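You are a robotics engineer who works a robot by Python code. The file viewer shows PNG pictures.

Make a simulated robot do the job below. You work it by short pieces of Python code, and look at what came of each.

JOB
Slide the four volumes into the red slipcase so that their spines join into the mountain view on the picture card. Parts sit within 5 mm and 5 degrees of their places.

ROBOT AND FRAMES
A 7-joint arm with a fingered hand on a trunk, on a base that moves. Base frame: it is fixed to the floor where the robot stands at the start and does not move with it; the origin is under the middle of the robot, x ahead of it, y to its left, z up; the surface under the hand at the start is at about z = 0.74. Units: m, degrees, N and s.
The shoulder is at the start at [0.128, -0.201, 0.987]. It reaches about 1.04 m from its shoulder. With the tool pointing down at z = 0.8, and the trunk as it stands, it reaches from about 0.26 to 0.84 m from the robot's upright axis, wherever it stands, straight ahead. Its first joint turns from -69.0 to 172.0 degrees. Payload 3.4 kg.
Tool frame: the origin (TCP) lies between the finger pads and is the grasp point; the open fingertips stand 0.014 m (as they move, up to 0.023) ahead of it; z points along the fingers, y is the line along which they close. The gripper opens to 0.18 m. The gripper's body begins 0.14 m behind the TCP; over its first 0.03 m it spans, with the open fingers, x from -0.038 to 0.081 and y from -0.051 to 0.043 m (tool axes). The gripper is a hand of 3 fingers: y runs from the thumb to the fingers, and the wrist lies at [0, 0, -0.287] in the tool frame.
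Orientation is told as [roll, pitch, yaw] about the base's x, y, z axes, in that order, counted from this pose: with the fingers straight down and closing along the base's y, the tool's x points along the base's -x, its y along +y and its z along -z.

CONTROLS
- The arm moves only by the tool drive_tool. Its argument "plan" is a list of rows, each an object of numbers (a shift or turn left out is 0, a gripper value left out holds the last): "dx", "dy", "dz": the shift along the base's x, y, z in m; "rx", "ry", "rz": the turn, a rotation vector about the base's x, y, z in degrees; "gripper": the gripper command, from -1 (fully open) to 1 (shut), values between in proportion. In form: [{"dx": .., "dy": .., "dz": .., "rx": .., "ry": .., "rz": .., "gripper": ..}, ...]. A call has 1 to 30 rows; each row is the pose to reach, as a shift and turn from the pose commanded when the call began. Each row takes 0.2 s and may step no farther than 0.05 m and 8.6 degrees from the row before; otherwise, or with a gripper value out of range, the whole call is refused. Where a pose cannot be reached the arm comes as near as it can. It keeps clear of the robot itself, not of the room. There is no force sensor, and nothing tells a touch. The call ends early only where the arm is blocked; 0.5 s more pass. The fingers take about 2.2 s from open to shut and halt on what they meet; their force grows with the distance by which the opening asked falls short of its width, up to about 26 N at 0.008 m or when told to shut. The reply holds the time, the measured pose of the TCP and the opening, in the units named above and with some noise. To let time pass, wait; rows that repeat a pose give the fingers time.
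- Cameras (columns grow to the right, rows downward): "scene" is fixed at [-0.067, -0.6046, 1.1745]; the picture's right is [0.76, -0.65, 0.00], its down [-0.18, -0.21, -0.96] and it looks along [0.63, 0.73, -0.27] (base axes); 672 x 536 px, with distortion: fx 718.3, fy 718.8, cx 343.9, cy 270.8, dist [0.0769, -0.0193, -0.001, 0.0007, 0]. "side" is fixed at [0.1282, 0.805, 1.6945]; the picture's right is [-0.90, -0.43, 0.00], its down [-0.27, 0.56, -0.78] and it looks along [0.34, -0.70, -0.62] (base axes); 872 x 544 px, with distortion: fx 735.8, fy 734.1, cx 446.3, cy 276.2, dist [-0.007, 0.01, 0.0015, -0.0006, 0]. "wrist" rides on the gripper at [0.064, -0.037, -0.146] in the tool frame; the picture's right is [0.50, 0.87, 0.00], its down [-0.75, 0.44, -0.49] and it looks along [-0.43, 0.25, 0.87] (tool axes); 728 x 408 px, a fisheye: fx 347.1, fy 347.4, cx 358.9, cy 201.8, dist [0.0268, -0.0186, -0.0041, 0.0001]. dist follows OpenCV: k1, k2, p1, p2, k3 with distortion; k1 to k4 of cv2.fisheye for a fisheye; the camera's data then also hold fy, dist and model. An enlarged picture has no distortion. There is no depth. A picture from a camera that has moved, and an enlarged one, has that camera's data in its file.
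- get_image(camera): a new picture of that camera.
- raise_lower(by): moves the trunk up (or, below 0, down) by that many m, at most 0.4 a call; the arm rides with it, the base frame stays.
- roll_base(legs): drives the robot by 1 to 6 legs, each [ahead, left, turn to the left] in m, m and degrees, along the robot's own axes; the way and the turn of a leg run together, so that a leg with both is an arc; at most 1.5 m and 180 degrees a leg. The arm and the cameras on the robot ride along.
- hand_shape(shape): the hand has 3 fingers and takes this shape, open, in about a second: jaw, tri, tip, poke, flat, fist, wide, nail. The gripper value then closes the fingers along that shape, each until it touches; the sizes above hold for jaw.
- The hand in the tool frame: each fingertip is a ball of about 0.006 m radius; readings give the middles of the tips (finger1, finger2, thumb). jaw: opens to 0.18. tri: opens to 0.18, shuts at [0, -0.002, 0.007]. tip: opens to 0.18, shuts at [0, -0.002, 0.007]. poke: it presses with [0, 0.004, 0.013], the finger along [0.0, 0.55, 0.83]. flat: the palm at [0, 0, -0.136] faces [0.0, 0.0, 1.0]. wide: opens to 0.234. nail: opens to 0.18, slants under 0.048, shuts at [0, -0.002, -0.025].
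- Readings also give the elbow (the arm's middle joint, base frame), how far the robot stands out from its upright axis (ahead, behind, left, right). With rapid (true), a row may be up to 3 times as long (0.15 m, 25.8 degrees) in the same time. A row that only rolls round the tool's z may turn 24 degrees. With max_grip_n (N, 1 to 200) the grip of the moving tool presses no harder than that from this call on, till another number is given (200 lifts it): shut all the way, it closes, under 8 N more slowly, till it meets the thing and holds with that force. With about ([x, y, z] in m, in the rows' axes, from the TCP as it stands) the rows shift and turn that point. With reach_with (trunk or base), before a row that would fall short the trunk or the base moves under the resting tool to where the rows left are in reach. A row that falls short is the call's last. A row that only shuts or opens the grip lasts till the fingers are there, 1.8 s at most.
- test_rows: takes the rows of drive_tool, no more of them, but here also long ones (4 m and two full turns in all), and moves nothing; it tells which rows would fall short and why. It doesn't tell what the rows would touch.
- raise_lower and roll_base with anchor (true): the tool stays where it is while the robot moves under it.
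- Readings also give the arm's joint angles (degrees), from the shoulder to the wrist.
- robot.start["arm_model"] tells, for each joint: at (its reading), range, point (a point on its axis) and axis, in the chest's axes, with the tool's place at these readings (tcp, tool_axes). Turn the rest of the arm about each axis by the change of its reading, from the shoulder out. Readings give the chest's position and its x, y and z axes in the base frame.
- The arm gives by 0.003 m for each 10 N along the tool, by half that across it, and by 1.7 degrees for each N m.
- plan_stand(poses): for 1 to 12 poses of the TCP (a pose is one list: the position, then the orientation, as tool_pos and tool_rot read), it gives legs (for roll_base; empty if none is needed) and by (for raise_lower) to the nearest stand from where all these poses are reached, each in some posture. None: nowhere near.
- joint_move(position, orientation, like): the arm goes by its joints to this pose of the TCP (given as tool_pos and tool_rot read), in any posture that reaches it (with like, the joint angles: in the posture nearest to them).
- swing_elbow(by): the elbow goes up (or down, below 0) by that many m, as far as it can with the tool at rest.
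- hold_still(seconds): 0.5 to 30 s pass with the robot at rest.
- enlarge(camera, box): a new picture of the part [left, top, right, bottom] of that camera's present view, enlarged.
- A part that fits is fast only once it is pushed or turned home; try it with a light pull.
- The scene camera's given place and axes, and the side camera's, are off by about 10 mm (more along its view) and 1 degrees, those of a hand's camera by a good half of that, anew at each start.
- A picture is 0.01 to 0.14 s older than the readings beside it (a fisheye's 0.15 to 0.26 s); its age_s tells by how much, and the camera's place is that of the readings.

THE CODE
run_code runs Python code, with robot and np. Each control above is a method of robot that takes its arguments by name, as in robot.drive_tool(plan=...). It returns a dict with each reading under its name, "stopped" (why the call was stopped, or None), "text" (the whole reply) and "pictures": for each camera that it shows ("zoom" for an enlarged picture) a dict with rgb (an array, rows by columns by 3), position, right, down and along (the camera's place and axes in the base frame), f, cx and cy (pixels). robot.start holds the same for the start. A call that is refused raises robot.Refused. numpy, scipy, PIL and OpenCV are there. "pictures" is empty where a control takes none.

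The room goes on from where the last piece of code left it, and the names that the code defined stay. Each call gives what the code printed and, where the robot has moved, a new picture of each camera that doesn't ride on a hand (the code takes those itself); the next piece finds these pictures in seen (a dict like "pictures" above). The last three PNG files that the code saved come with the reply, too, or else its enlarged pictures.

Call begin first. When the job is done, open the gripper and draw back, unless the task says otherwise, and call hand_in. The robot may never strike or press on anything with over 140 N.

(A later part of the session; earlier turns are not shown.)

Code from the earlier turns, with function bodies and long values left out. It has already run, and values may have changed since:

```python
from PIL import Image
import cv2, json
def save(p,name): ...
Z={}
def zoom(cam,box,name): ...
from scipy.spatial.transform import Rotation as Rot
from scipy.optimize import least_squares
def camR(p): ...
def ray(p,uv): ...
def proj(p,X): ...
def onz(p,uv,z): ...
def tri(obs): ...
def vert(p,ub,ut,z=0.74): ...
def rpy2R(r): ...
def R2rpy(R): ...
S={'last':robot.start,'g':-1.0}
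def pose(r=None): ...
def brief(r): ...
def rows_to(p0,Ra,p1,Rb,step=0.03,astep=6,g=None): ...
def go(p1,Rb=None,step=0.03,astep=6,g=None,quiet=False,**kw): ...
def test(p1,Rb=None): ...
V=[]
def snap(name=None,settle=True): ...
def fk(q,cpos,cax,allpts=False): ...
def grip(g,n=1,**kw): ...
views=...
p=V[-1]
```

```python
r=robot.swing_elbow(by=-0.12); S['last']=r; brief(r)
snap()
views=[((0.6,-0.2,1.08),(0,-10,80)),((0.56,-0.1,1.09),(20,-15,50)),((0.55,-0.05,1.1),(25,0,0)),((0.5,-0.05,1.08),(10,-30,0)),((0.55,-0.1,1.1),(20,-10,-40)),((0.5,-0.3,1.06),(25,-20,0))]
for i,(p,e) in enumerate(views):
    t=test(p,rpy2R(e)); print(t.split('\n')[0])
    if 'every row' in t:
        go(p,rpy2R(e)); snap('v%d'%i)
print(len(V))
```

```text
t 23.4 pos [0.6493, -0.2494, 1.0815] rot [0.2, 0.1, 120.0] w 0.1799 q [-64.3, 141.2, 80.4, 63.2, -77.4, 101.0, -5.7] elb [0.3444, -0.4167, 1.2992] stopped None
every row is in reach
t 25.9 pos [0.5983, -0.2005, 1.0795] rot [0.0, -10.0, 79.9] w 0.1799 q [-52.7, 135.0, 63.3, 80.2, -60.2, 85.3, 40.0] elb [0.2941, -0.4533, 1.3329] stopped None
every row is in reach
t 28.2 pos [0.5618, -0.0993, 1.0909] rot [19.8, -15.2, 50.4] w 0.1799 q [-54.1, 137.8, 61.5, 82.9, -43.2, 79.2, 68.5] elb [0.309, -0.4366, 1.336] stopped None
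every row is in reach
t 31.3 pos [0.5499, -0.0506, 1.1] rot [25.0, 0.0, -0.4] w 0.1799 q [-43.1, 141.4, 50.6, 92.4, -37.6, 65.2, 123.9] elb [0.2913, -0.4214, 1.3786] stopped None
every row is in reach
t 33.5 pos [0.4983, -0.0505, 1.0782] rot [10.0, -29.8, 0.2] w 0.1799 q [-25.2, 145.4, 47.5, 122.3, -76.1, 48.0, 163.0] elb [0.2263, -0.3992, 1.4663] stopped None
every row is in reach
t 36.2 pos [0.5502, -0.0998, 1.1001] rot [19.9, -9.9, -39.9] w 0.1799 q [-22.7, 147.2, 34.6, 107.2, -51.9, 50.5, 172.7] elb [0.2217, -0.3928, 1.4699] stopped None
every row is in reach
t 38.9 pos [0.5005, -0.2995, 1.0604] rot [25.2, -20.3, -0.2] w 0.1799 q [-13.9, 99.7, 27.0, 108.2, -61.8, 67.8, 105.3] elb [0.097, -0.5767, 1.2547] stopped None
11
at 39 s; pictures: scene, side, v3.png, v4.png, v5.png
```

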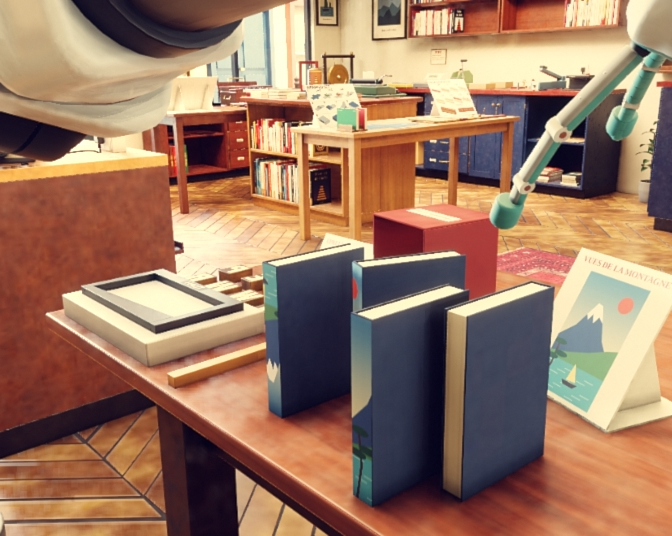

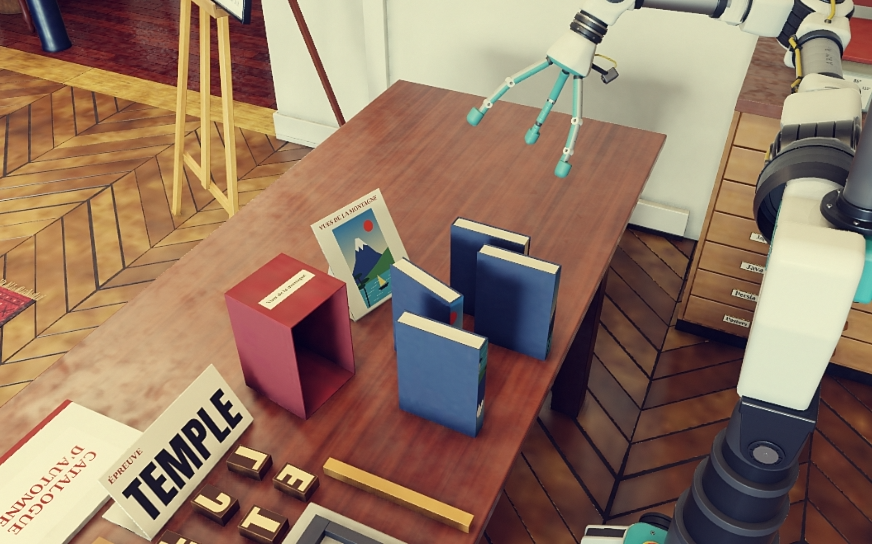

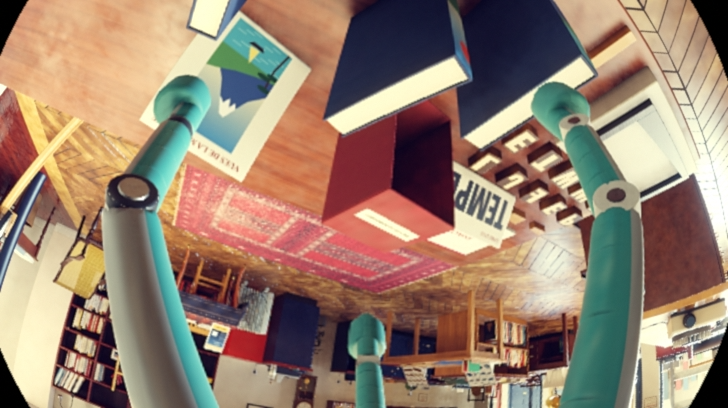

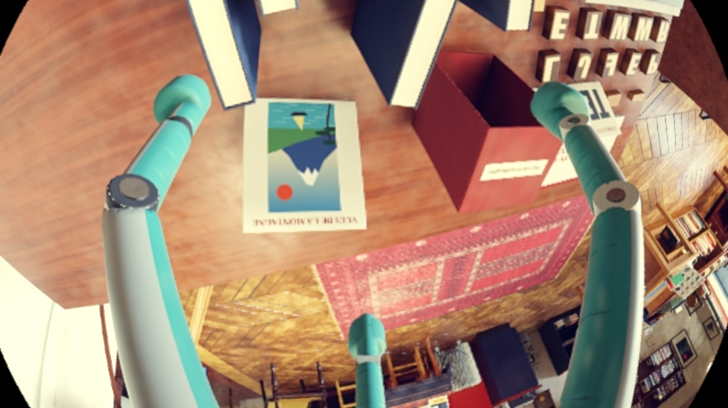

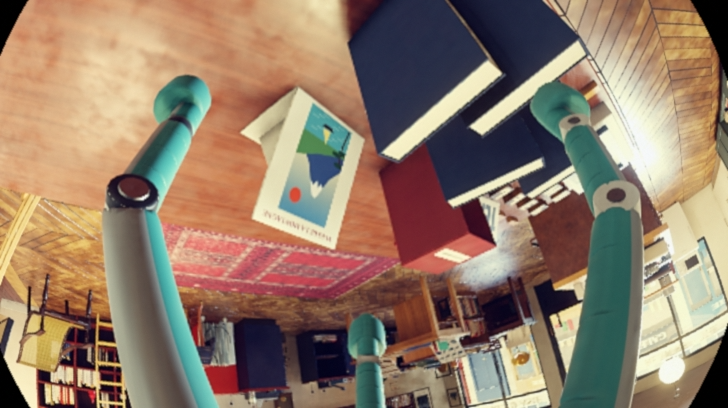

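```python
stack=np.array([v['rgb'] for v in V]).astype(float)
sdv=stack.std(0).mean(2)
mask=np.ones(sdv.shape,np.uint8)*255
for poly in [[(150,70),(215,70),(215,120),(165,205),(215,408),(118,408),(95,200),(150,120)],[(345,308),(390,308),(392,408),(348,408)],[(525,78),(595,78),(600,130),(648,190),(648,408),(555,408),(588,210),(528,120)]]:
    cv2.fillPoly(mask,[np.array(poly)],0)
yy,xx=np.mgrid[:408,:728]; mask[np.hypot(xx-358.9,yy-201.8)>355]=0
FM=mask.copy()
sift=cv2.SIFT_create(contrastThreshold=0.02,enable_precise_upscale=True) if hasattr(cv2,'SIFT_create') else None
F=[]
for v in V:
    g=cv2.cvtColor(np.asarray(v['rgb']).astype(np.uint8),cv2.COLOR_RGB2GRAY)
    k,d=sift.detectAndCompute(g,mask); F.append((np.array([a.pt for a in k]),d))
print([len(f[0]) for f in F])
bf=cv2.BFMatcher(); M=[]
for i in range(len(V)):
    for j in range(i+1,len(V)):
        b=V[j]['position']-V[i]['position']
        if np.linalg.norm(b)<0.02: continue
        ms=[m for m,n in bf.knnMatch(F[i][1],F[j][1],k=2) if m.distance<0.75*n.distance]
        if len(ms)<3: continue
        a=F[i][0][[m.queryIdx for m in ms]]; c=F[j][0][[m.trainIdx for m in ms]]
        d1=ray(V[i],a); d2=ray(V[j],c); n=np.cross(b,d1); n/=np.linalg.norm(n,axis=1,keepdims=True)
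        e=np.abs((n*d2).sum(1)); ok=e<0.03
        if ok.sum()>2: M.append((i,j,d1[ok]@camR(V[i]).T,d2[ok]@camR(V[j]).T))
print(sum(len(m[2]) for m in M),len(M))
def corr(p,x):
    R=camR(p); q=dict(p); Rn=Rot.from_rotvec(x[:3]).as_matrix()@R
    q['position']=np.array(p['position'])+R.T@x[3:6]; q['right'],q['down'],q['along']=Rn; return q
def res(x):
    C=[corr(v,x) for v in V]; out=[]
    for i,j,a,c in M:
        d1=a@camR(C[i]); d2=c@camR(C[j]); b=C[j]['position']-C[i]['position']; b/=np.linalg.norm(b)
        n1=np.cross(b,d1); n2=np.cross(b,d2)
        out.append((n1*d2).sum(1)/np.sqrt((n1**2).sum(1)+(n2**2).sum(1))*347)
    return np.concatenate(out)
s=least_squares(res,np.zeros(6),loss='cauchy',f_scale=0.5,x_scale=0.01)
print(np.degrees(s.x[:3]),s.x[3:]*1000,np.median(np.abs(res(np.zeros(6)))),np.median(np.abs(s.fun)))
print(np.sqrt(np.diag(np.linalg.inv(s.jac.T@s.jac)))*0.5*np.r_[[57.3]*3,[1000]*3])
XW=s.x.copy()
```

```text
[1089, 1132, 1865, 1162, 1129, 1575, 1952, 2012, 2380, 2106, 2170]
4134 52
[-0.8274 -0.7352  0.5061] [-7.2813 -3.4884 -4.8413] 1.187363871159795 0.34564261245752814
[0.0112 0.0103 0.0113 0.1229 0.2503 0.1995]
at 39 s; pictures: none, as the robot has not moved
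```

```python
v=V[0]; tp,tR=v['tool']
WR=np.mean([camR(v)@v['tool'][1] for v in V],0); u,s_,vt=np.linalg.svd(WR); WR=u@vt  # cam axes in tool frame
WP=np.mean([v['tool'][1].T@(v['position']-v['tool'][0]) for v in V],0); print(WR,WP)
for v in V: v['cam']='wrist'
CAL={'wrist':XW.copy(),'side':np.zeros(6),'scene':np.zeros(6)}
FIX={c:camR(robot.start['pictures'][c]) for c in ['side','scene']}
def cal(p,C=None):
    C=C or CAL; x=C[p['cam']]
    Rn=WR@p['tool'][1].T if p['cam']=='wrist' else FIX[p['cam']]
    W=Rn.T@Rot.from_rotvec(x[:3]).as_matrix()@Rn
    q=dict(p); q['right'],q['down'],q['along']=camR(p)@W; q['position']=np.array(p['position'])+Rn.T@x[3:6]; return q
def zoom(cam,box,name=None):
    r=robot.enlarge(camera=cam,box=[int(b) for b in box]); p=dict(r['pictures']['zoom']); p['cam']=cam; p['tool']=pose()
    if name: save(p,name+'.png'); Z[name]=p
    return p
def shot(cam,name=None):
    p=dict(robot.get_image(camera=cam)['pictures'][cam]); p['cam']=cam; p['tool']=pose()
    if name: save(p,name+'.png'); Z[name]=p
    return p
def snap(name=None,settle=True):
    if settle: S['last']=robot.hold_still(seconds=0.5)
    p=shot('wrist',name); V.append(p); return p
for k in ['card','books','case']: Z[k]['cam']='side'
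Z['Bsp']['cam']='wrist'; Z['Bsp']['tool']=V[3]['tool']; Z['Dsp']['cam']='scene'
print(np.abs(cal(V[5])['along']-corr(V[5],XW)['along']).max())
go((0.42,-0.15,1.08),rpy2R((0,0,0))); snap('w')
zoom('wrist',[290,30,560,300],'wa')
zoom('scene',[250,190,570,520],'sc1')
```

```text
[[ 0.4999  0.8661  0.0001]
 [-0.7541  0.4353 -0.4918]
 [-0.426   0.2458  0.8707]] [ 0.0634 -0.0365 -0.1459]
3.115389009292202e-05
t 42.0 pos [0.4216, -0.1481, 1.0809] rot [-0.1, 0.0, 0.0] w 0.1799 q [-24.1, 141.0, 40.1, 113.1, -49.8, 74.0, 137.5] elb [0.2137, -0.4262, 1.4489] stopped None
at 42 s; pictures: scene, side, w.png, wa.png, sc1.png
```

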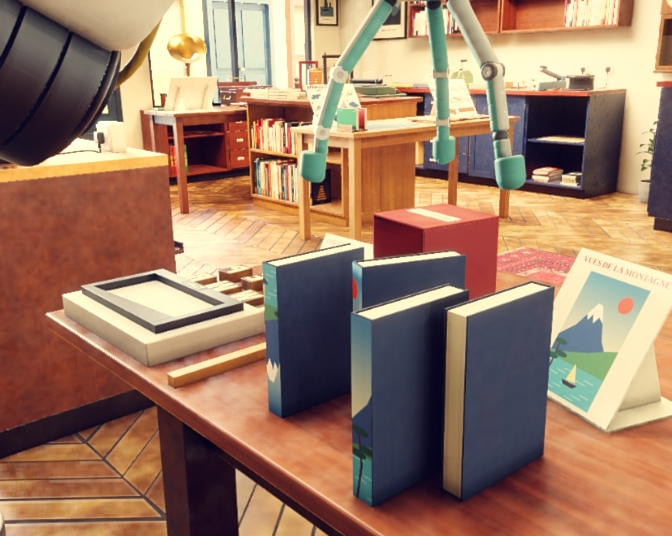

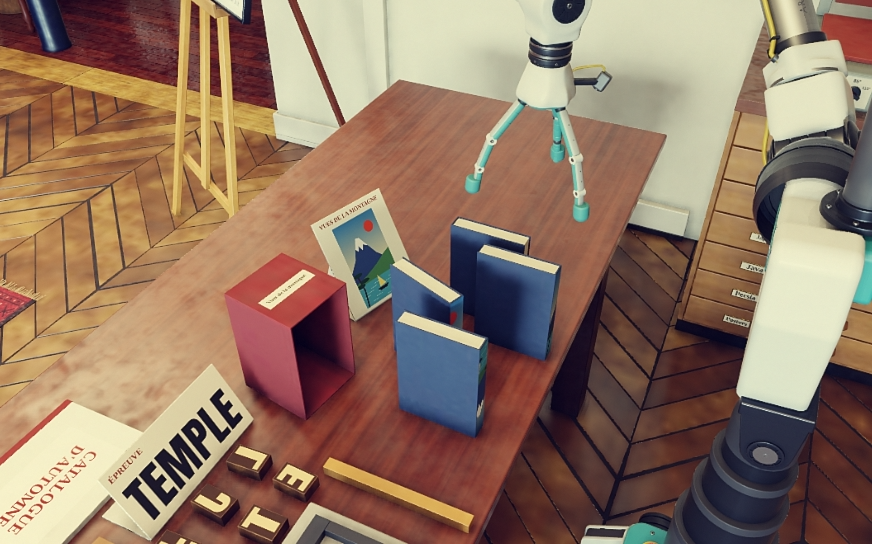

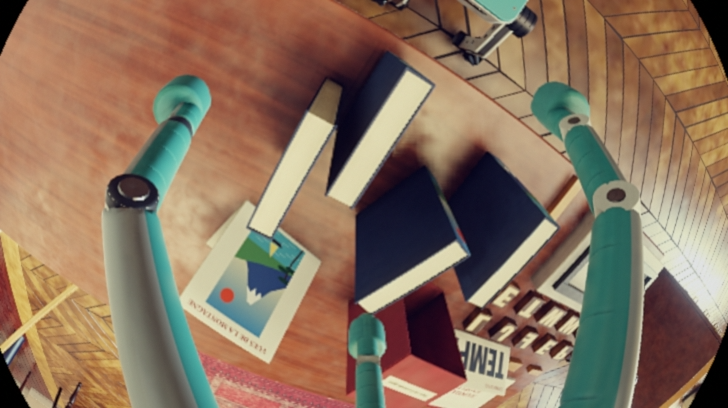

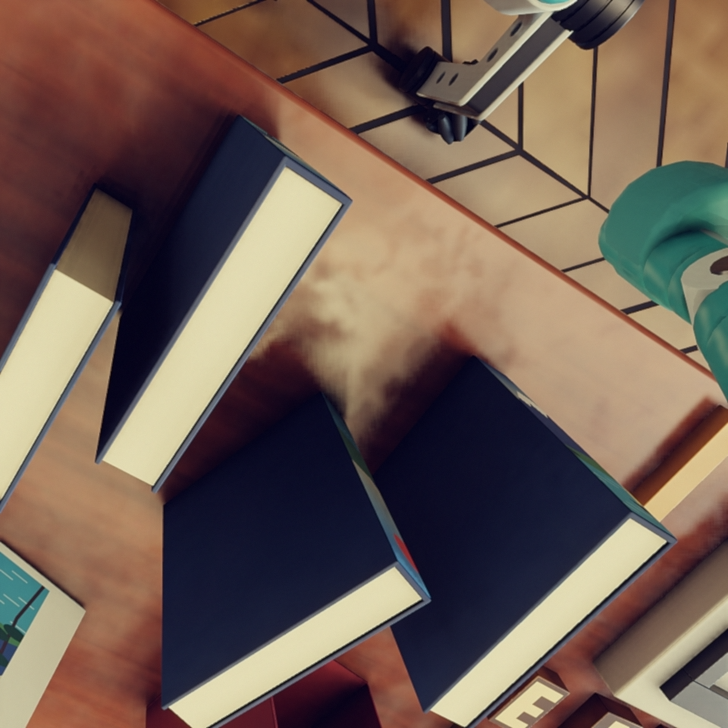

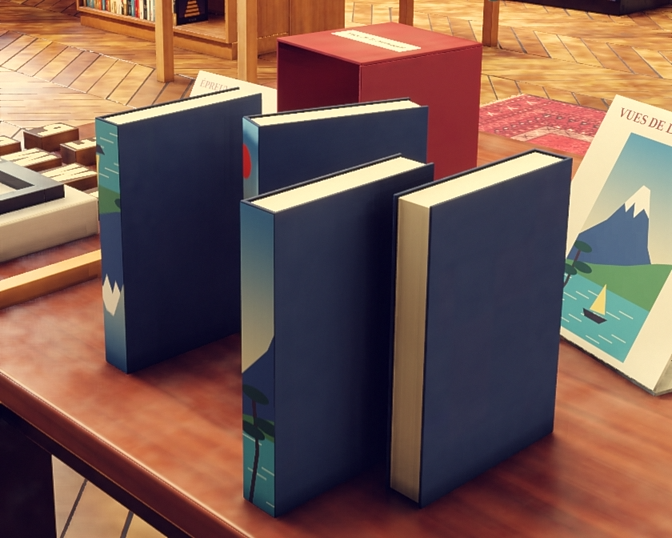

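```python
PK={'wa':[('A',0,-1,1,285,155),('A',0,1,1,352,201),('A',1,1,1,156,493),('A',1,-1,1,96,461),('A',0,-1,0,238,113),
 ('C',0,-1,1,398,560),('C',0,1,1,431,600),('C',1,-1,1,163,706),('C',0,-1,0,322,392),('C',1,-1,0,163,503),
 ('D',0,-1,1,633,511),('D',0,1,1,677,541),('D',1,-1,1,424,711),('D',0,-1,0,475,354),('B',1,1,1,52,264),('B',1,-1,1,120,304),('B',1,1,0,95,183)],
'Bsp':[('B',0,1,1,341,304),('B',0,-1,1,246,350),('B',0,1,0,343,52),('B',0,-1,0,279,85),('B',1,1,1,565,647),('B',1,-1,1,484,682),('A',1,1,1,226,608)],
'sc1':[('D',0,1,1,95,118),('D',0,-1,1,118,126),('D',0,-1,0,127,374),('D',0,1,0,106,362),('D',1,-1,1,262,93),('C',0,1,1,243,117),('C',0,-1,1,258,126),('C',1,-1,1,428,106),
 ('A',0,1,1,240,201),('A',0,-1,1,273,213),('A',0,-1,0,275,517),('A',0,1,0,244,497),('A',1,-1,1,433,164),('B',1,-1,1,393,195),('B',1,1,1,431,208),('B',1,1,0,421,508),('B',0,1,1,572,157),('B',0,1,0,553,431),
 ('K',0,1,1,277,39),('K',0,-1,1,360,64),('K',1,-1,1,482,43),('K',1,1,1,398,22)],
'books':[('D',1,1,0,257,463),('D',1,1,1,250,270),('D',1,-1,1,270,247),('D',0,-1,1,454,306),('D',0,1,1,436,335),('D',0,1,0,426,529),('C',1,1,1,237,145),('C',1,-1,1,265,127),('C',0,-1,1,399,211),('C',0,1,1,370,231),
 ('A',1,1,1,430,116),('A',1,-1,1,446,97),('A',0,-1,1,617,146),('A',0,1,1,604,166),('A',0,1,0,580,357),('B',0,-1,1,371,55),('B',0,1,1,387,37),('B',1,1,1,548,82)],
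'case':[('K',1,1,1,234,154),('K',1,-1,1,398,37),('K',0,-1,1,583,124),('K',0,1,1,425,254),('K',0,1,0,469,516),('K',0,-1,0,608,383),('K',1,1,0,296,416)]}
def Rz(a): return Rot.from_euler('z',a,degrees=True).as_matrix()
names='ABCDK'
x0=np.r_[0.375,-0.142,0, 0.593,-0.198,180, 0.495,0,-19, 0.417,0.074,0, 0.679,0.113,-8, 0.74, 0.14,0.029,0.2, 0.142,0.128,0.208, np.zeros(12), XW]
def unpack(x):
    O={n:dict(p=np.r_[x[3*i:3*i+2],x[15]],R=Rz(x[3*i+2]),dim=(x[19:22] if n=='K' else x[16:19])) for i,n in enumerate(names)}
    return O,{'side':x[22:28],'scene':x[28:34],'wrist':x[34:40]}
def cor(o,d,s,h): return o['p']+o['R']@(np.array([d,s/2,h])*o['dim'])
def res2(x):
    O,C=unpack(x); out=[]
    for k,l in PK.items():
        c=cal(Z[k],C)
        for n,d,s,h,u,v in l: out.append(proj(c,cor(O[n],d,s,h))-[u,v])
    out.append(x[22:34]/np.tile([0.017]*3+[0.012]*3,2)); out.append((x[34:40]-XW)/np.array([0.0005]*3+[0.0005]*3))
    return np.concatenate(out)
s=least_squares(res2,x0,loss='soft_l1',x_scale='jac'); x=s.x
print(x[:15].reshape(5,3),x[15:22]); print('side',np.degrees(x[22:25]),x[25:28]*1e3,'scene',np.degrees(x[28:31]),x[31:34]*1e3,'wr',np.degrees(x[34:37]),x[37:]*1e3)
i=0
for k,l in PK.items(): print(k,np.round(s.fun[i:i+2*len(l)],1)); i+=2*len(l)
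OBJ,Cn=unpack(x); XF=x.copy()
```

```text
[[  0.3644  -0.1294   0.0414]
 [  0.5784  -0.1825 179.8875]
 [  0.4836   0.0113 -19.372 ]
 [  0.4063   0.0839  -0.6495]
 [  0.6626   0.1242  -8.3716]] [0.7415 0.1393 0.029  0.1989 0.1394 0.1264 0.2076]
side [ 0.5407 -0.4648  0.3256] [-3.9055 -1.2145  1.0279] scene [ 0.3084  0.6648 -0.6725] [ 8.0842  3.4753 -1.2083] wr [-0.8239 -0.7089  0.5105] [-8.0315 -3.5739 -4.895 ]
wa [ 0.4  0.2  0.5 -1.1 -0.5 -0.5 -0.2  1.2 -0.1  0.4  0.2  0.9  0.3 -0.  -0.3  1.  -1.3 -1.   0.3  1.9 -0.4  0.3  1.2 -1.   0.1  0.1 -1.3  0.3 -0.3
 -0.1  0.4 -0.6 -0.5 -0.5]
Bsp [ 0.4 -0.   0.4  0.3 -0.7  0.2  0.6  1.  -0.1 -0.8 -3.7 -2.  -0.   0.2]
sc1 [-0.2  0.  -1.  -0.2  0.5 -0.1  0.4 -1.1 -0.4  0.6 -0.  -0.  -0.1  0.7 -0.2  0.4  0.1  0.3  0.4  0.7 -0.3  0.5 -0.2  0.3  0.3 -0.8  0.3 -0.4 -0.
 -1.3 -0.6 -0.1 -0.   0.6  0.1 -0.5  0.2 -0.1  1.3 -0.8  0.8  0.4 -4.9  0.3]
books [ 1.   0.  -0.9 -0.5 -0.5 -2.9  0.1  1.1  0.3 -0.2 -0.2  0.   0.2 -1.8  0.9 -0.5  0.1  1.3  0.4  0.2  0.3  0.5 -0.8 -0.9 -0.2 -0.8  0.3  1.2 -1.1
  0.3  0.3  0.4 -0.5 -0.1 -0.4 -0.3]
case [ 0.1 -0.  -0.4  0.4 -0.   0.2 -0.4 -0.3  0.2  0.7  0.7  0.7  0.3 -1. ]
at 42 s; pictures: none, as the robot has not moved
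```

```python
CAL=Cn
grip(0.0)
print(test((0.5,-0.22,1.03),rpy2R((0,0,90))))
go((0.5,-0.22,1.03),rpy2R((0,0,90)))
print(test((0.528,-0.1905,0.99),rpy2R((0,0,179.9))))
go((0.528,-0.1905,0.99),rpy2R((0,0,179.9)))
print(test((0.528,-0.1905,0.9),rpy2R((0,0,179.9))))
snap('w')
```

```text
g 0.0 w 0.0891 tips [[0.044, 0.0257, 0.0065], [-0.0439, 0.0269, 0.0076], [0.0, -0.0509, 0.0067]] pos [0.4208, -0.15, 1.0804] rot [0.0, -0.1, 0.0] None
every row is in reach
fingertips at the last pose, as now bent (base frame): [[0.475, -0.264, 1.023], [0.474, -0.176, 1.023], [0.551, -0.221, 1.023]]
t 48.9 pos [0.4987, -0.2206, 1.0293] rot [0.3, 0.0, 89.8] w 0.0891 q [-41.1, 131.6, 49.5, 101.5, -63.6, 81.2, 40.9] elb [0.2556, -0.4709, 1.361] stopped None
every row is in reach
fingertips at the last pose, as now bent (base frame): [[0.573, -0.215, 0.984], [0.485, -0.216, 0.984], [0.529, -0.139, 0.984]]
t 52.7 pos [0.5302, -0.191, 0.9909] rot [-0.3, 0.0, 179.9] w 0.0891 q [-52.9, 134.5, 58.7, 97.2, -68.6, 80.9, -46.1] elb [0.2975, -0.455, 1.3257] stopped None
every row is in reach
fingertips at the last pose, as now bent (base frame): [[0.571, -0.215, 0.893], [0.483, -0.216, 0.893], [0.527, -0.139, 0.893]]
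at 53 s; pictures: scene, side, w.png
```

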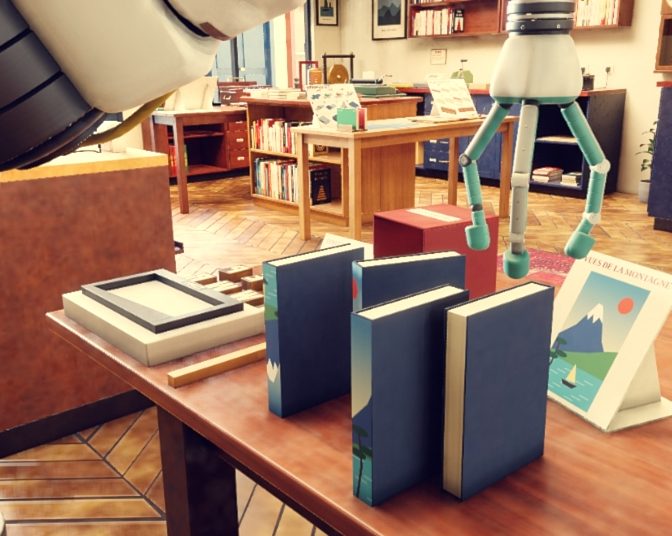

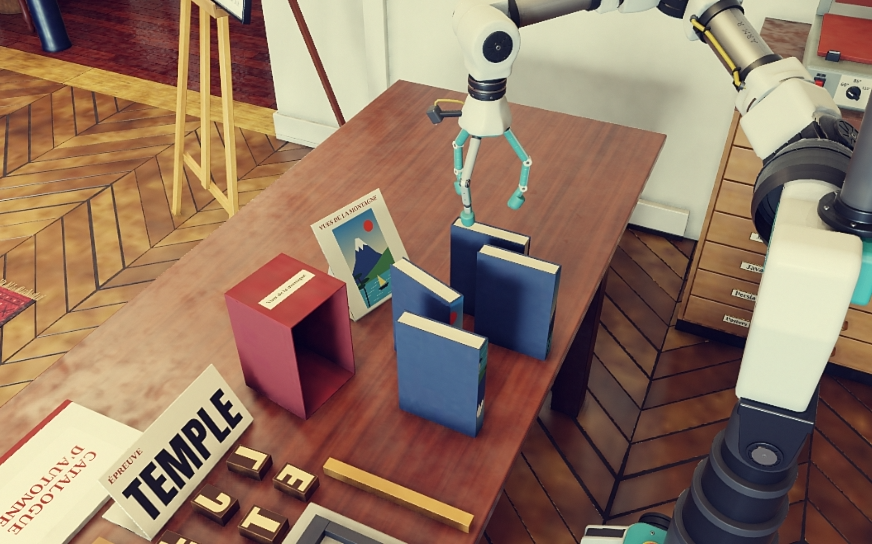

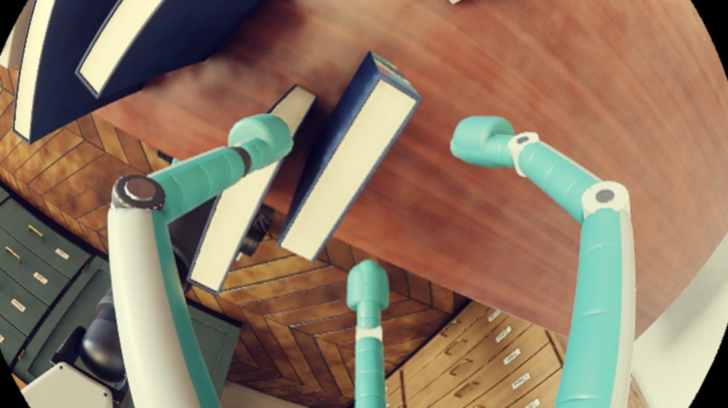

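```python
EDG=[((0,1,0),(0,1,1)),((0,-1,0),(0,-1,1)),((1,1,0),(1,1,1)),((1,-1,0),(1,-1,1))]+[e for h in (0,1) for e in [((0,1,h),(0,-1,h)),((1,1,h),(1,-1,h)),((0,1,h),(1,1,h)),((0,-1,h),(1,-1,h))]]
def overlay(p,name,objs=None,tips=True,sc=1.5,pts=None):
    c=cal(p); im=cv2.resize(np.asarray(p['rgb']).astype(np.uint8),None,fx=sc,fy=sc,interpolation=cv2.INTER_CUBIC)
    def P(X): return (proj(c,X)+0.5)*sc-0.5
    for n,o in (objs or OBJ).items():
        for a,b in EDG:
            X=np.linspace(cor(o,*a),cor(o,*b),20); X=X[(X-c['position'])@c['along']>0.02]
            if len(X)>1: cv2.polylines(im,[np.round(np.clip(P(X),-5000,5000)*16).astype(np.int32)],False,(0,255,0) if n!='K' else (255,255,0),1,cv2.LINE_AA,4)
    if tips:
        tp,tR=p['tool']
        for t in S['last']['fingertips']:
            X=tp+tR@np.array(t); u=P(X); cv2.circle(im,tuple(np.round(u).astype(int)),int(sc*c['f']*0.006/np.linalg.norm(X-c['position'])),(255,0,0),1,cv2.LINE_AA)
    for X in (pts or []): cv2.circle(im,tuple(np.round(P(X)).astype(int)),3,(255,0,255),-1)
    Image.fromarray(im).save(name+'.png')
overlay(V[-1],'o1')
overlay(zoom('scene',[430,150,630,310]),'o2',sc=1)
overlay(zoom('side',[420,140,560,260]),'o3',sc=1)
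```

```text
at 53 s; pictures: o1.png, o2.png, o3.png
```

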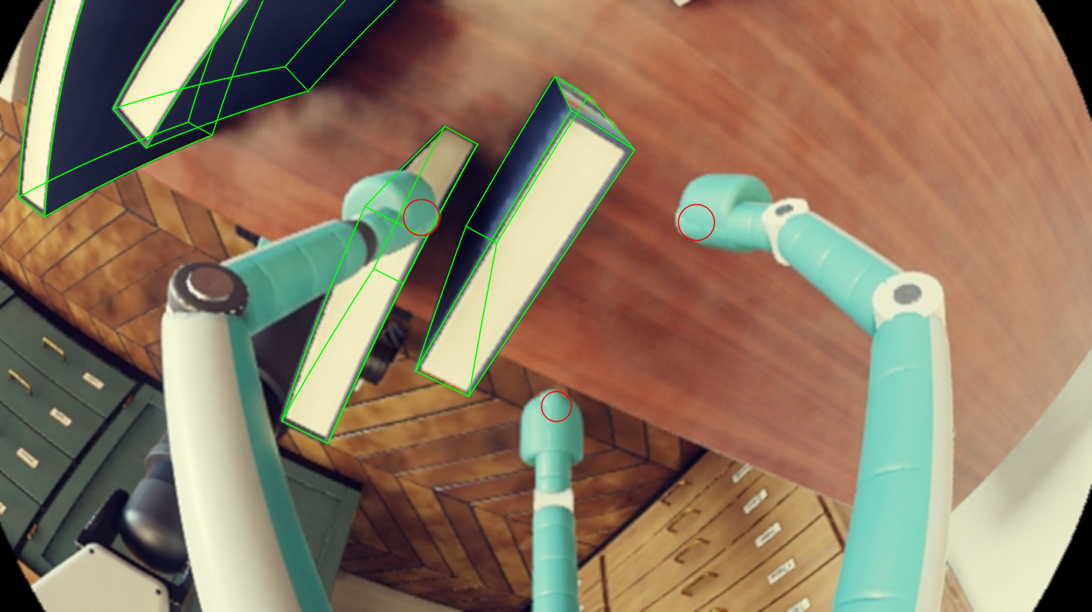

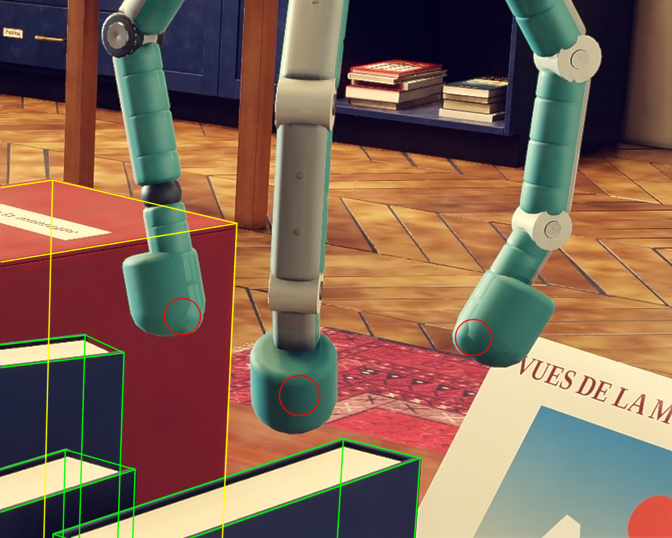

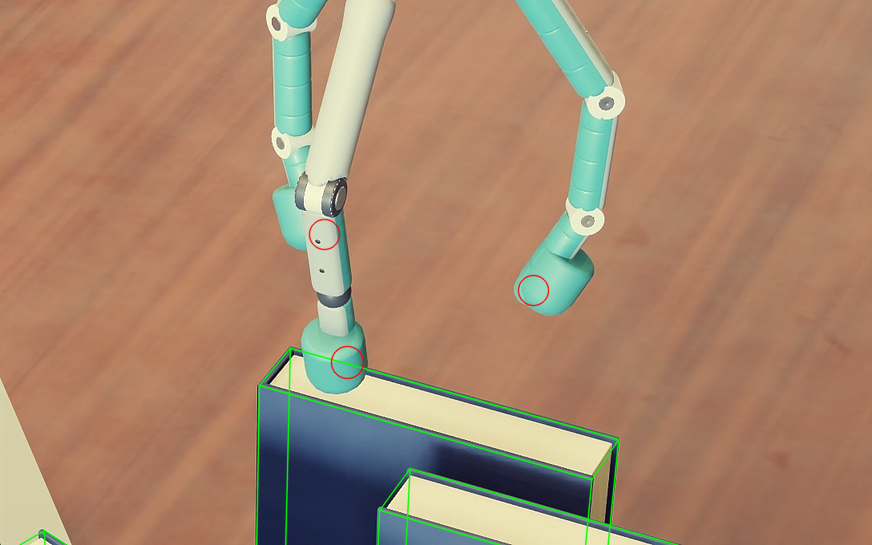

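```python
def rerr(Ra,Rb): return Rot.from_matrix(Ra@Rb.T).as_rotvec(degrees=True)
def goto(p,R,tol=0.0007,atol=0.25,n=3,**kw):
    q=kw.pop('quiet',False)
    r=go(p,R,quiet=True,**kw)
    for i in range(n):
        if r['stopped']: break
        pp,RR=pose()
        if np.linalg.norm(pp-p)<tol and np.linalg.norm(rerr(R,RR))<atol: break
        r=go(p,R,quiet=True)
    if not q: brief(r)
    return r
RB=rpy2R((0,0,179.9))
goto((0.528,-0.1905,0.96),RB)
goto((0.528,-0.1905,0.9),RB,step=0.015)
grip(0.3)
overlay(snap(),'o1')
```

```text
t 54.6 pos [0.5277, -0.1906, 0.9596] rot [0.0, 0.0, 179.8] w 0.0891 q [-53.7, 135.0, 54.9, 98.8, -69.8, 76.2, -45.3] elb [0.2964, -0.4533, 1.3252] stopped None
t 56.2 pos [0.5281, -0.1904, 0.8998] rot [0.0, 0.1, 179.8] w 0.0891 q [-58.0, 136.0, 51.8, 99.4, -73.1, 69.7, -44.2] elb [0.3103, -0.4511, 1.3021] stopped None
g 0.3 w 0.0613 tips [[0.0317, 0.0194, 0.0067], [-0.0319, 0.0175, 0.0071], [-0.0005, -0.038, 0.0081]] pos [0.5282, -0.1905, 0.9] rot [0.0, 0.1, 179.8] None
at 58 s; pictures: scene, side, o1.png
```

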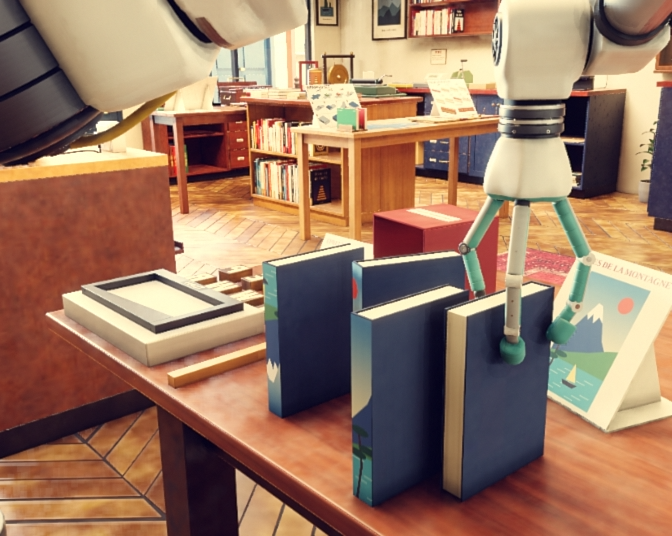

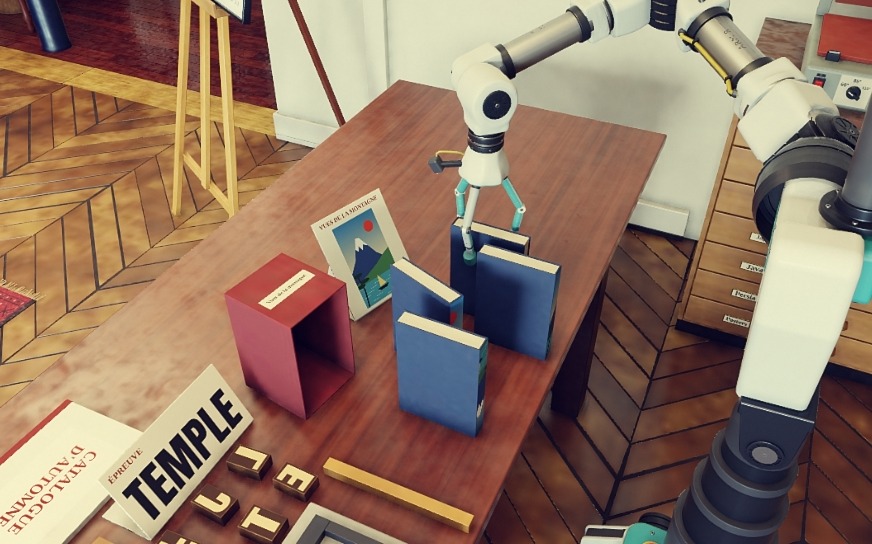

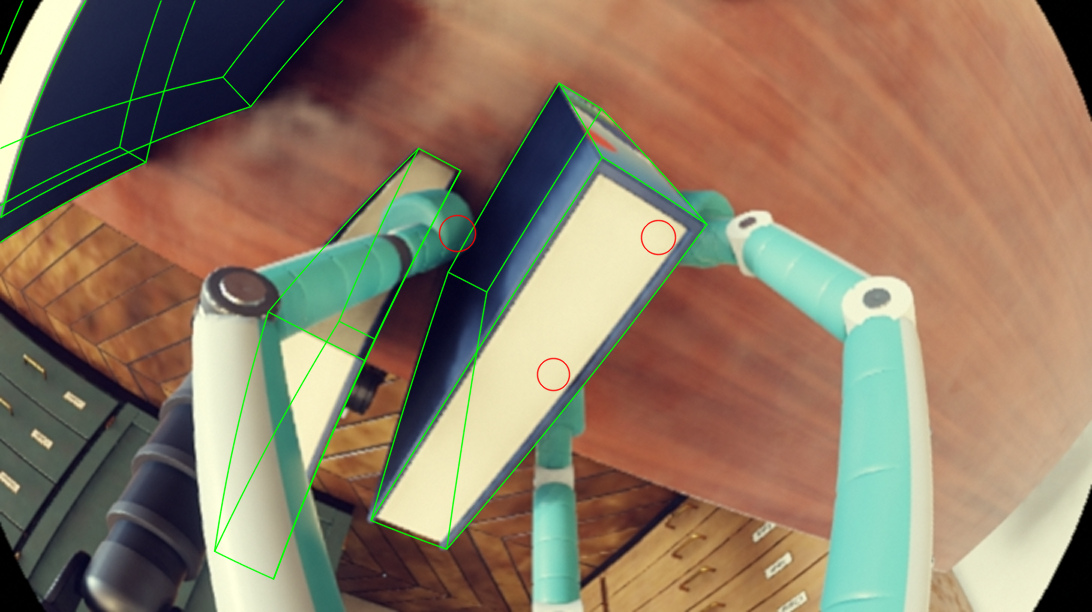

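```python
grip(1,max_grip_n=5)
grip(1,n=3)
overlay(snap(),'o1')
grip(1,n=3,max_grip_n=200)
overlay(snap(),'o2')
print(S['last']['text'])
```

```text
g 1 w 0.0382 tips [[0.0179, 0.0124, 0.0064], [-0.0211, 0.0126, 0.0069], [0.0003, -0.0274, 0.0084]] pos [0.5283, -0.1907, 0.8999] rot [0.0, 0.1, 179.7] None
g 1 w 0.0368 tips [[0.0149, 0.0111, 0.0064], [-0.0167, 0.0106, 0.0057], [0.0001, -0.0269, 0.007]] pos [0.5283, -0.1906, 0.8996] rot [0.0, 0.1, 179.8] None
g 1 w 0.0346 tips [[0.0046, 0.0075, 0.0034], [-0.0048, 0.0081, 0.0027], [-0.0002, -0.0276, 0.0057]] pos [0.5278, -0.1906, 0.8996] rot [0.1, 0.0, 179.8] None
time: 63.3
tool_pos: [0.5279, -0.1906, 0.8996]
tool_rot: [0.1, 0.1, 179.8]
gripper_width: 0.0342
shape: jaw
fingertips: [[0.0046, 0.0075, 0.0034], [-0.0048, 0.0081, 0.0027], [0.0001, -0.0287, 0.0068]]
joint angles: [-57.9, 136.0, 51.7, 99.5, -73.2, 69.7, -44.0]
elbow: [0.3126, -0.4526, 1.3052]
trunk travel left (down, up): [-0.294, 0.249]
robot x, y, heading: [-0.0003, -0.0008, 0.0]
stands out: [0.63, 0.256, 0.239, 0.542]
chest position: [0.0276, -0.0046, 1.1868]
chest axes: [[0.9967, 0.0004, -0.0812], [0.0, 1.0, 0.0046], [0.0812, -0.0046, 0.9967]]
at 63 s; pictures: scene, side, o1.png, o2.png
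```

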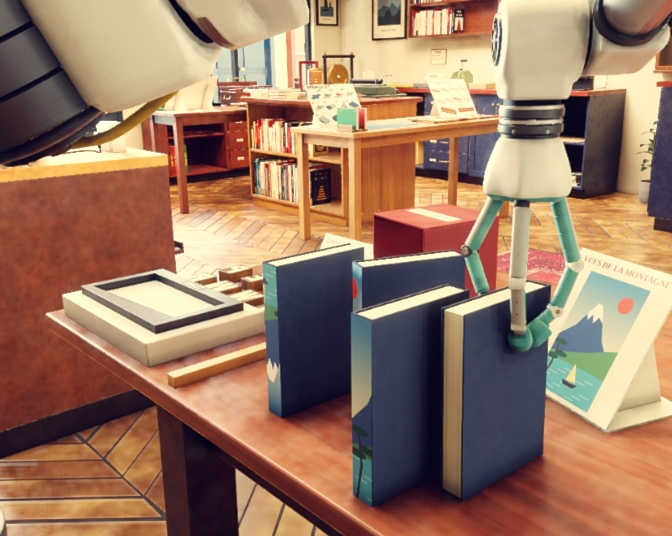

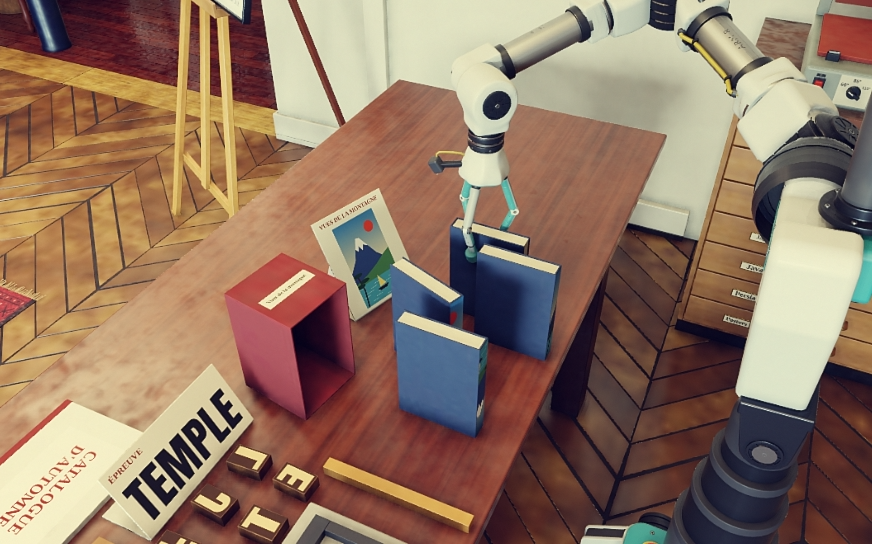

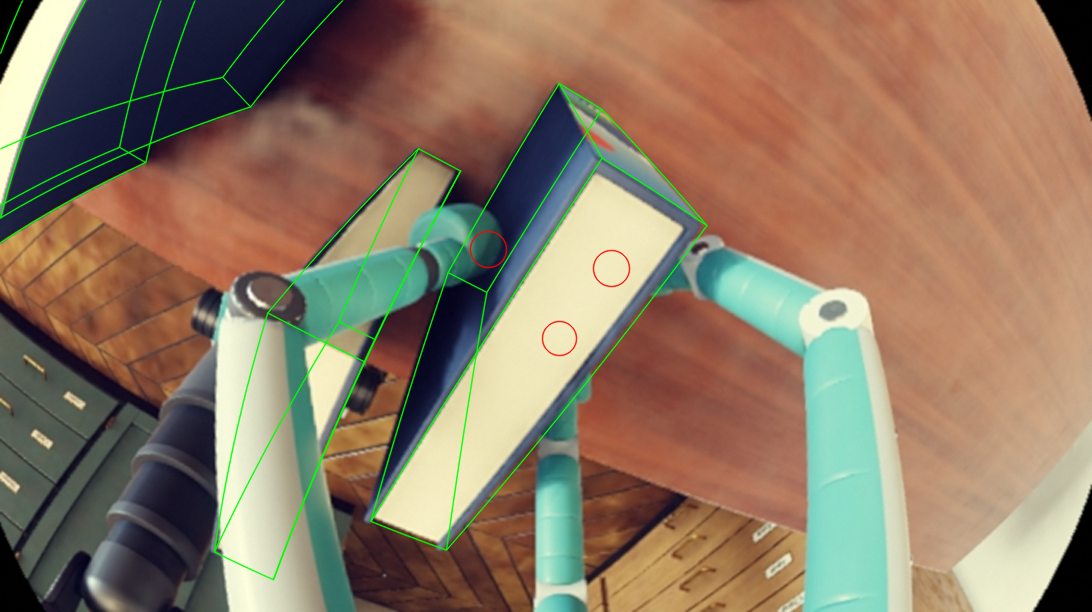

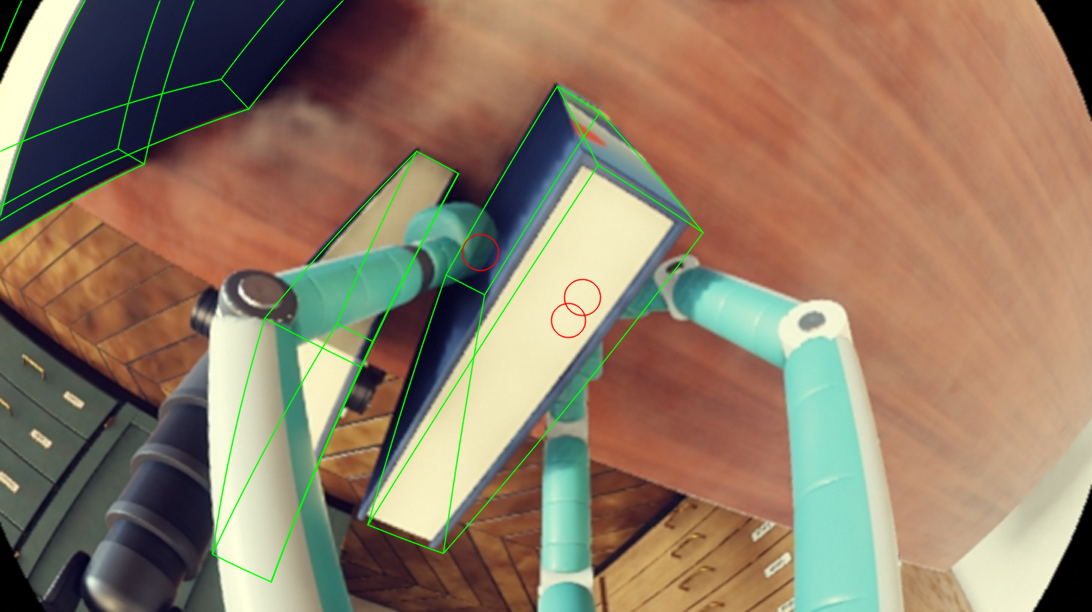

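```python
grip(0.35,n=2)
overlay(snap(),'o1')
for g in [0.5,0.56,0.6,0.64,0.68]:
    grip(g,n=4)
overlay(snap(),'o2'); print(S['last']['fingertips'])
```

```text
g 0.35 w 0.0589 tips [[0.0306, 0.0185, 0.0071], [-0.0315, 0.0183, 0.0072], [0.0002, -0.0358, 0.0072]] pos [0.5262, -0.1903, 0.9011] rot [0.0, 0.1, 179.8] None
g 0.5 w 0.0443 tips [[0.0243, 0.0157, 0.008], [-0.0251, 0.0132, 0.0065], [0.0002, -0.0287, 0.0079]] pos [0.5264, -0.1905, 0.9009] rot [0.0, 0.1, 179.8] None
g 0.56 w 0.0403 tips [[0.0235, 0.0139, 0.0066], [-0.0227, 0.0132, 0.0074], [0.0002, -0.0277, 0.007]] pos [0.5264, -0.1905, 0.9009] rot [0.0, 0.1, 179.8] None
g 0.6 w 0.0391 tips [[0.0181, 0.0108, 0.0056], [-0.0165, 0.0106, 0.0064], [-0.0001, -0.0266, 0.0063]] pos [0.5287, -0.1903, 0.9] rot [0.0, 0.1, 179.8] None
g 0.64 w 0.037 tips [[0.012, 0.0087, 0.0044], [-0.0129, 0.0095, 0.0045], [0.0006, -0.0279, 0.007]] pos [0.5286, -0.1905, 0.9] rot [0.0, 0.1, 179.8] None
g 0.68 w 0.0379 tips [[0.0115, 0.0089, 0.0039], [-0.0107, 0.0096, 0.0035], [-0.0005, -0.0286, 0.0055]] pos [0.5275, -0.1905, 0.8991] rot [0.1, 0.0, 179.8] None
[[0.0115, 0.0089, 0.0039], [-0.0107, 0.0096, 0.0035], [-0.0005, -0.0286, 0.0055]]
at 75 s; pictures: scene, side, o1.png, o2.png
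```

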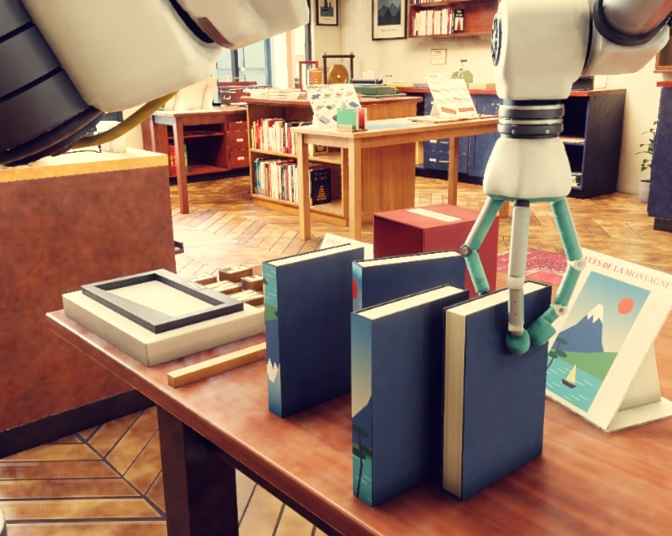

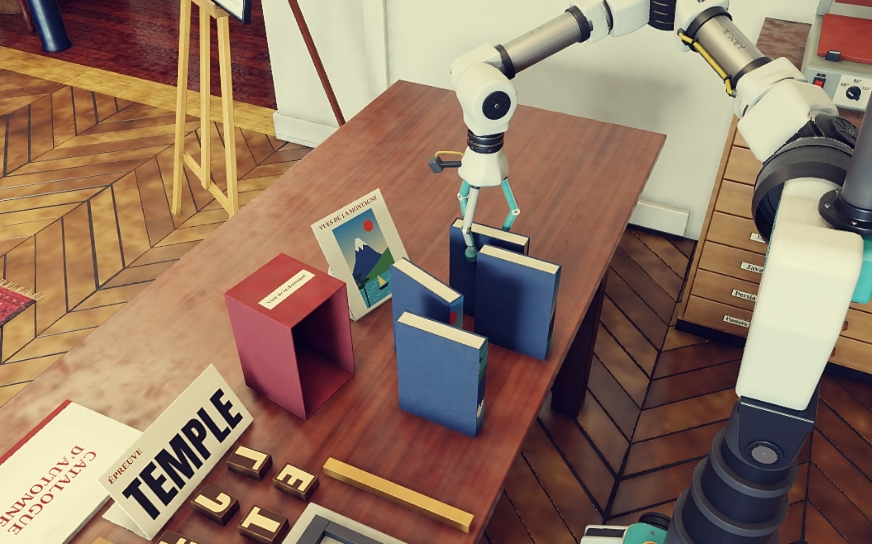

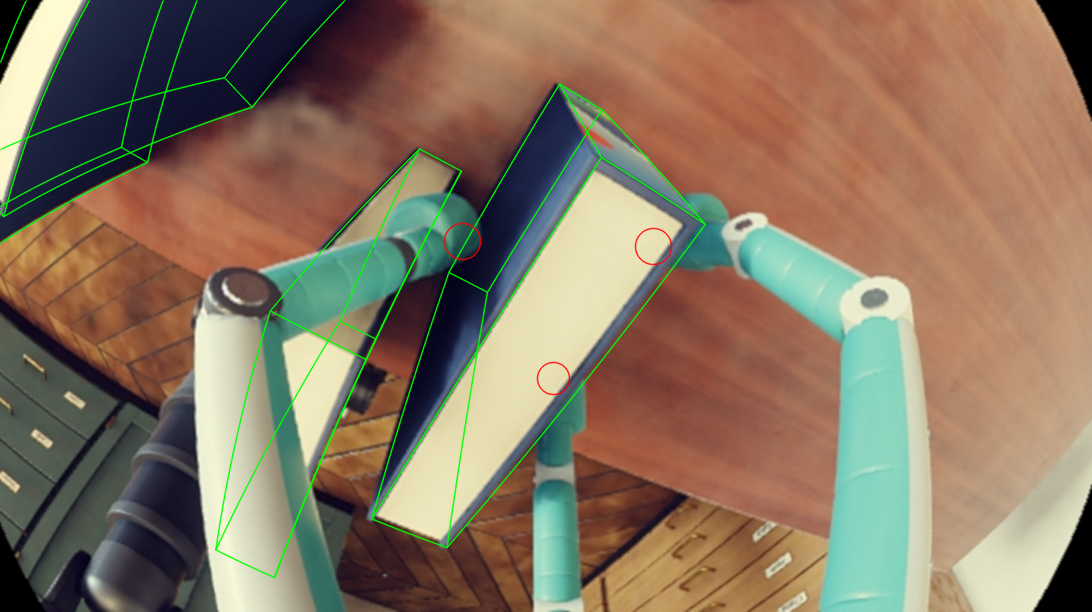

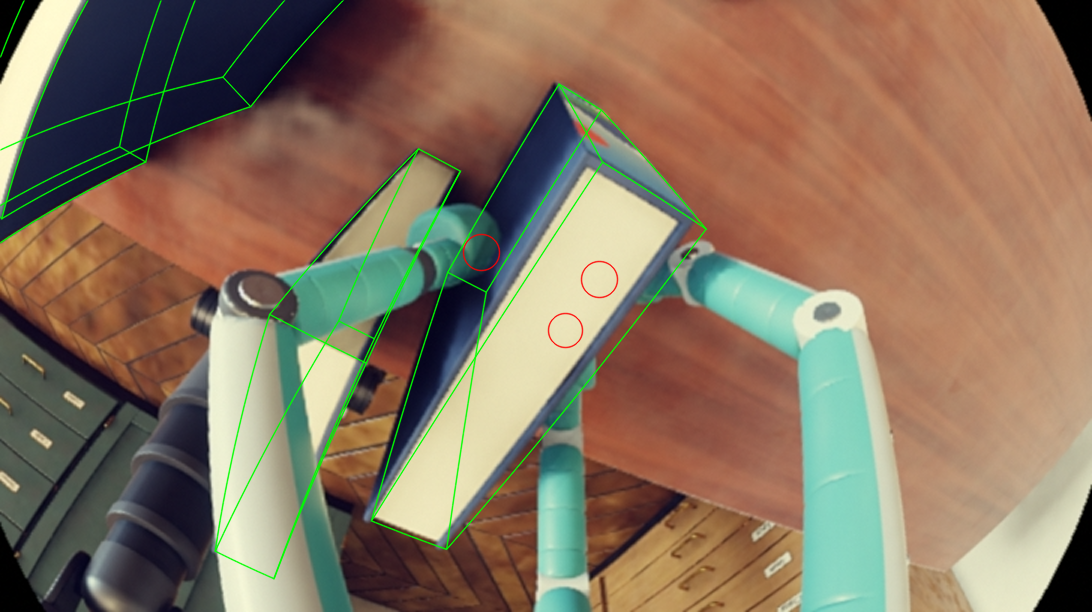

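```python
def attach(n):
    tp,tR=pose(); o=OBJ[n]; S['held']=(n,tR.T@(o['p']-tp),tR.T@o['R'])
def upd():
    if S.get('held'):
        n,p,R=S['held']; tp,tR=pose(); OBJ[n]=dict(OBJ[n],p=tp+tR@p,R=tR@R)
attach('B')
goto((0.528,-0.1905,0.92),RB,step=0.005,n=0)
p=snap(); upd(); overlay(p,'o1'); print(S['last']['fingertips'])
overlay(zoom('scene',[400,240,620,500]),'o2',sc=1.3)
overlay(zoom('side',[420,170,570,360]),'o3',sc=1)
```

```text
t 76.3 pos [0.527, -0.1902, 0.9223] rot [0.2, 0.3, 179.8] w 0.0382 q [-57.2, 135.3, 53.8, 99.4, -72.8, 72.3, -44.1] elb [0.3081, -0.4546, 1.3091] stopped None
[[0.0115, 0.0082, 0.0042], [-0.0113, 0.0081, 0.0037], [-0.0005, -0.0286, 0.0055]]
at 77 s; pictures: scene, side, o1.png, o2.png, o3.png
```

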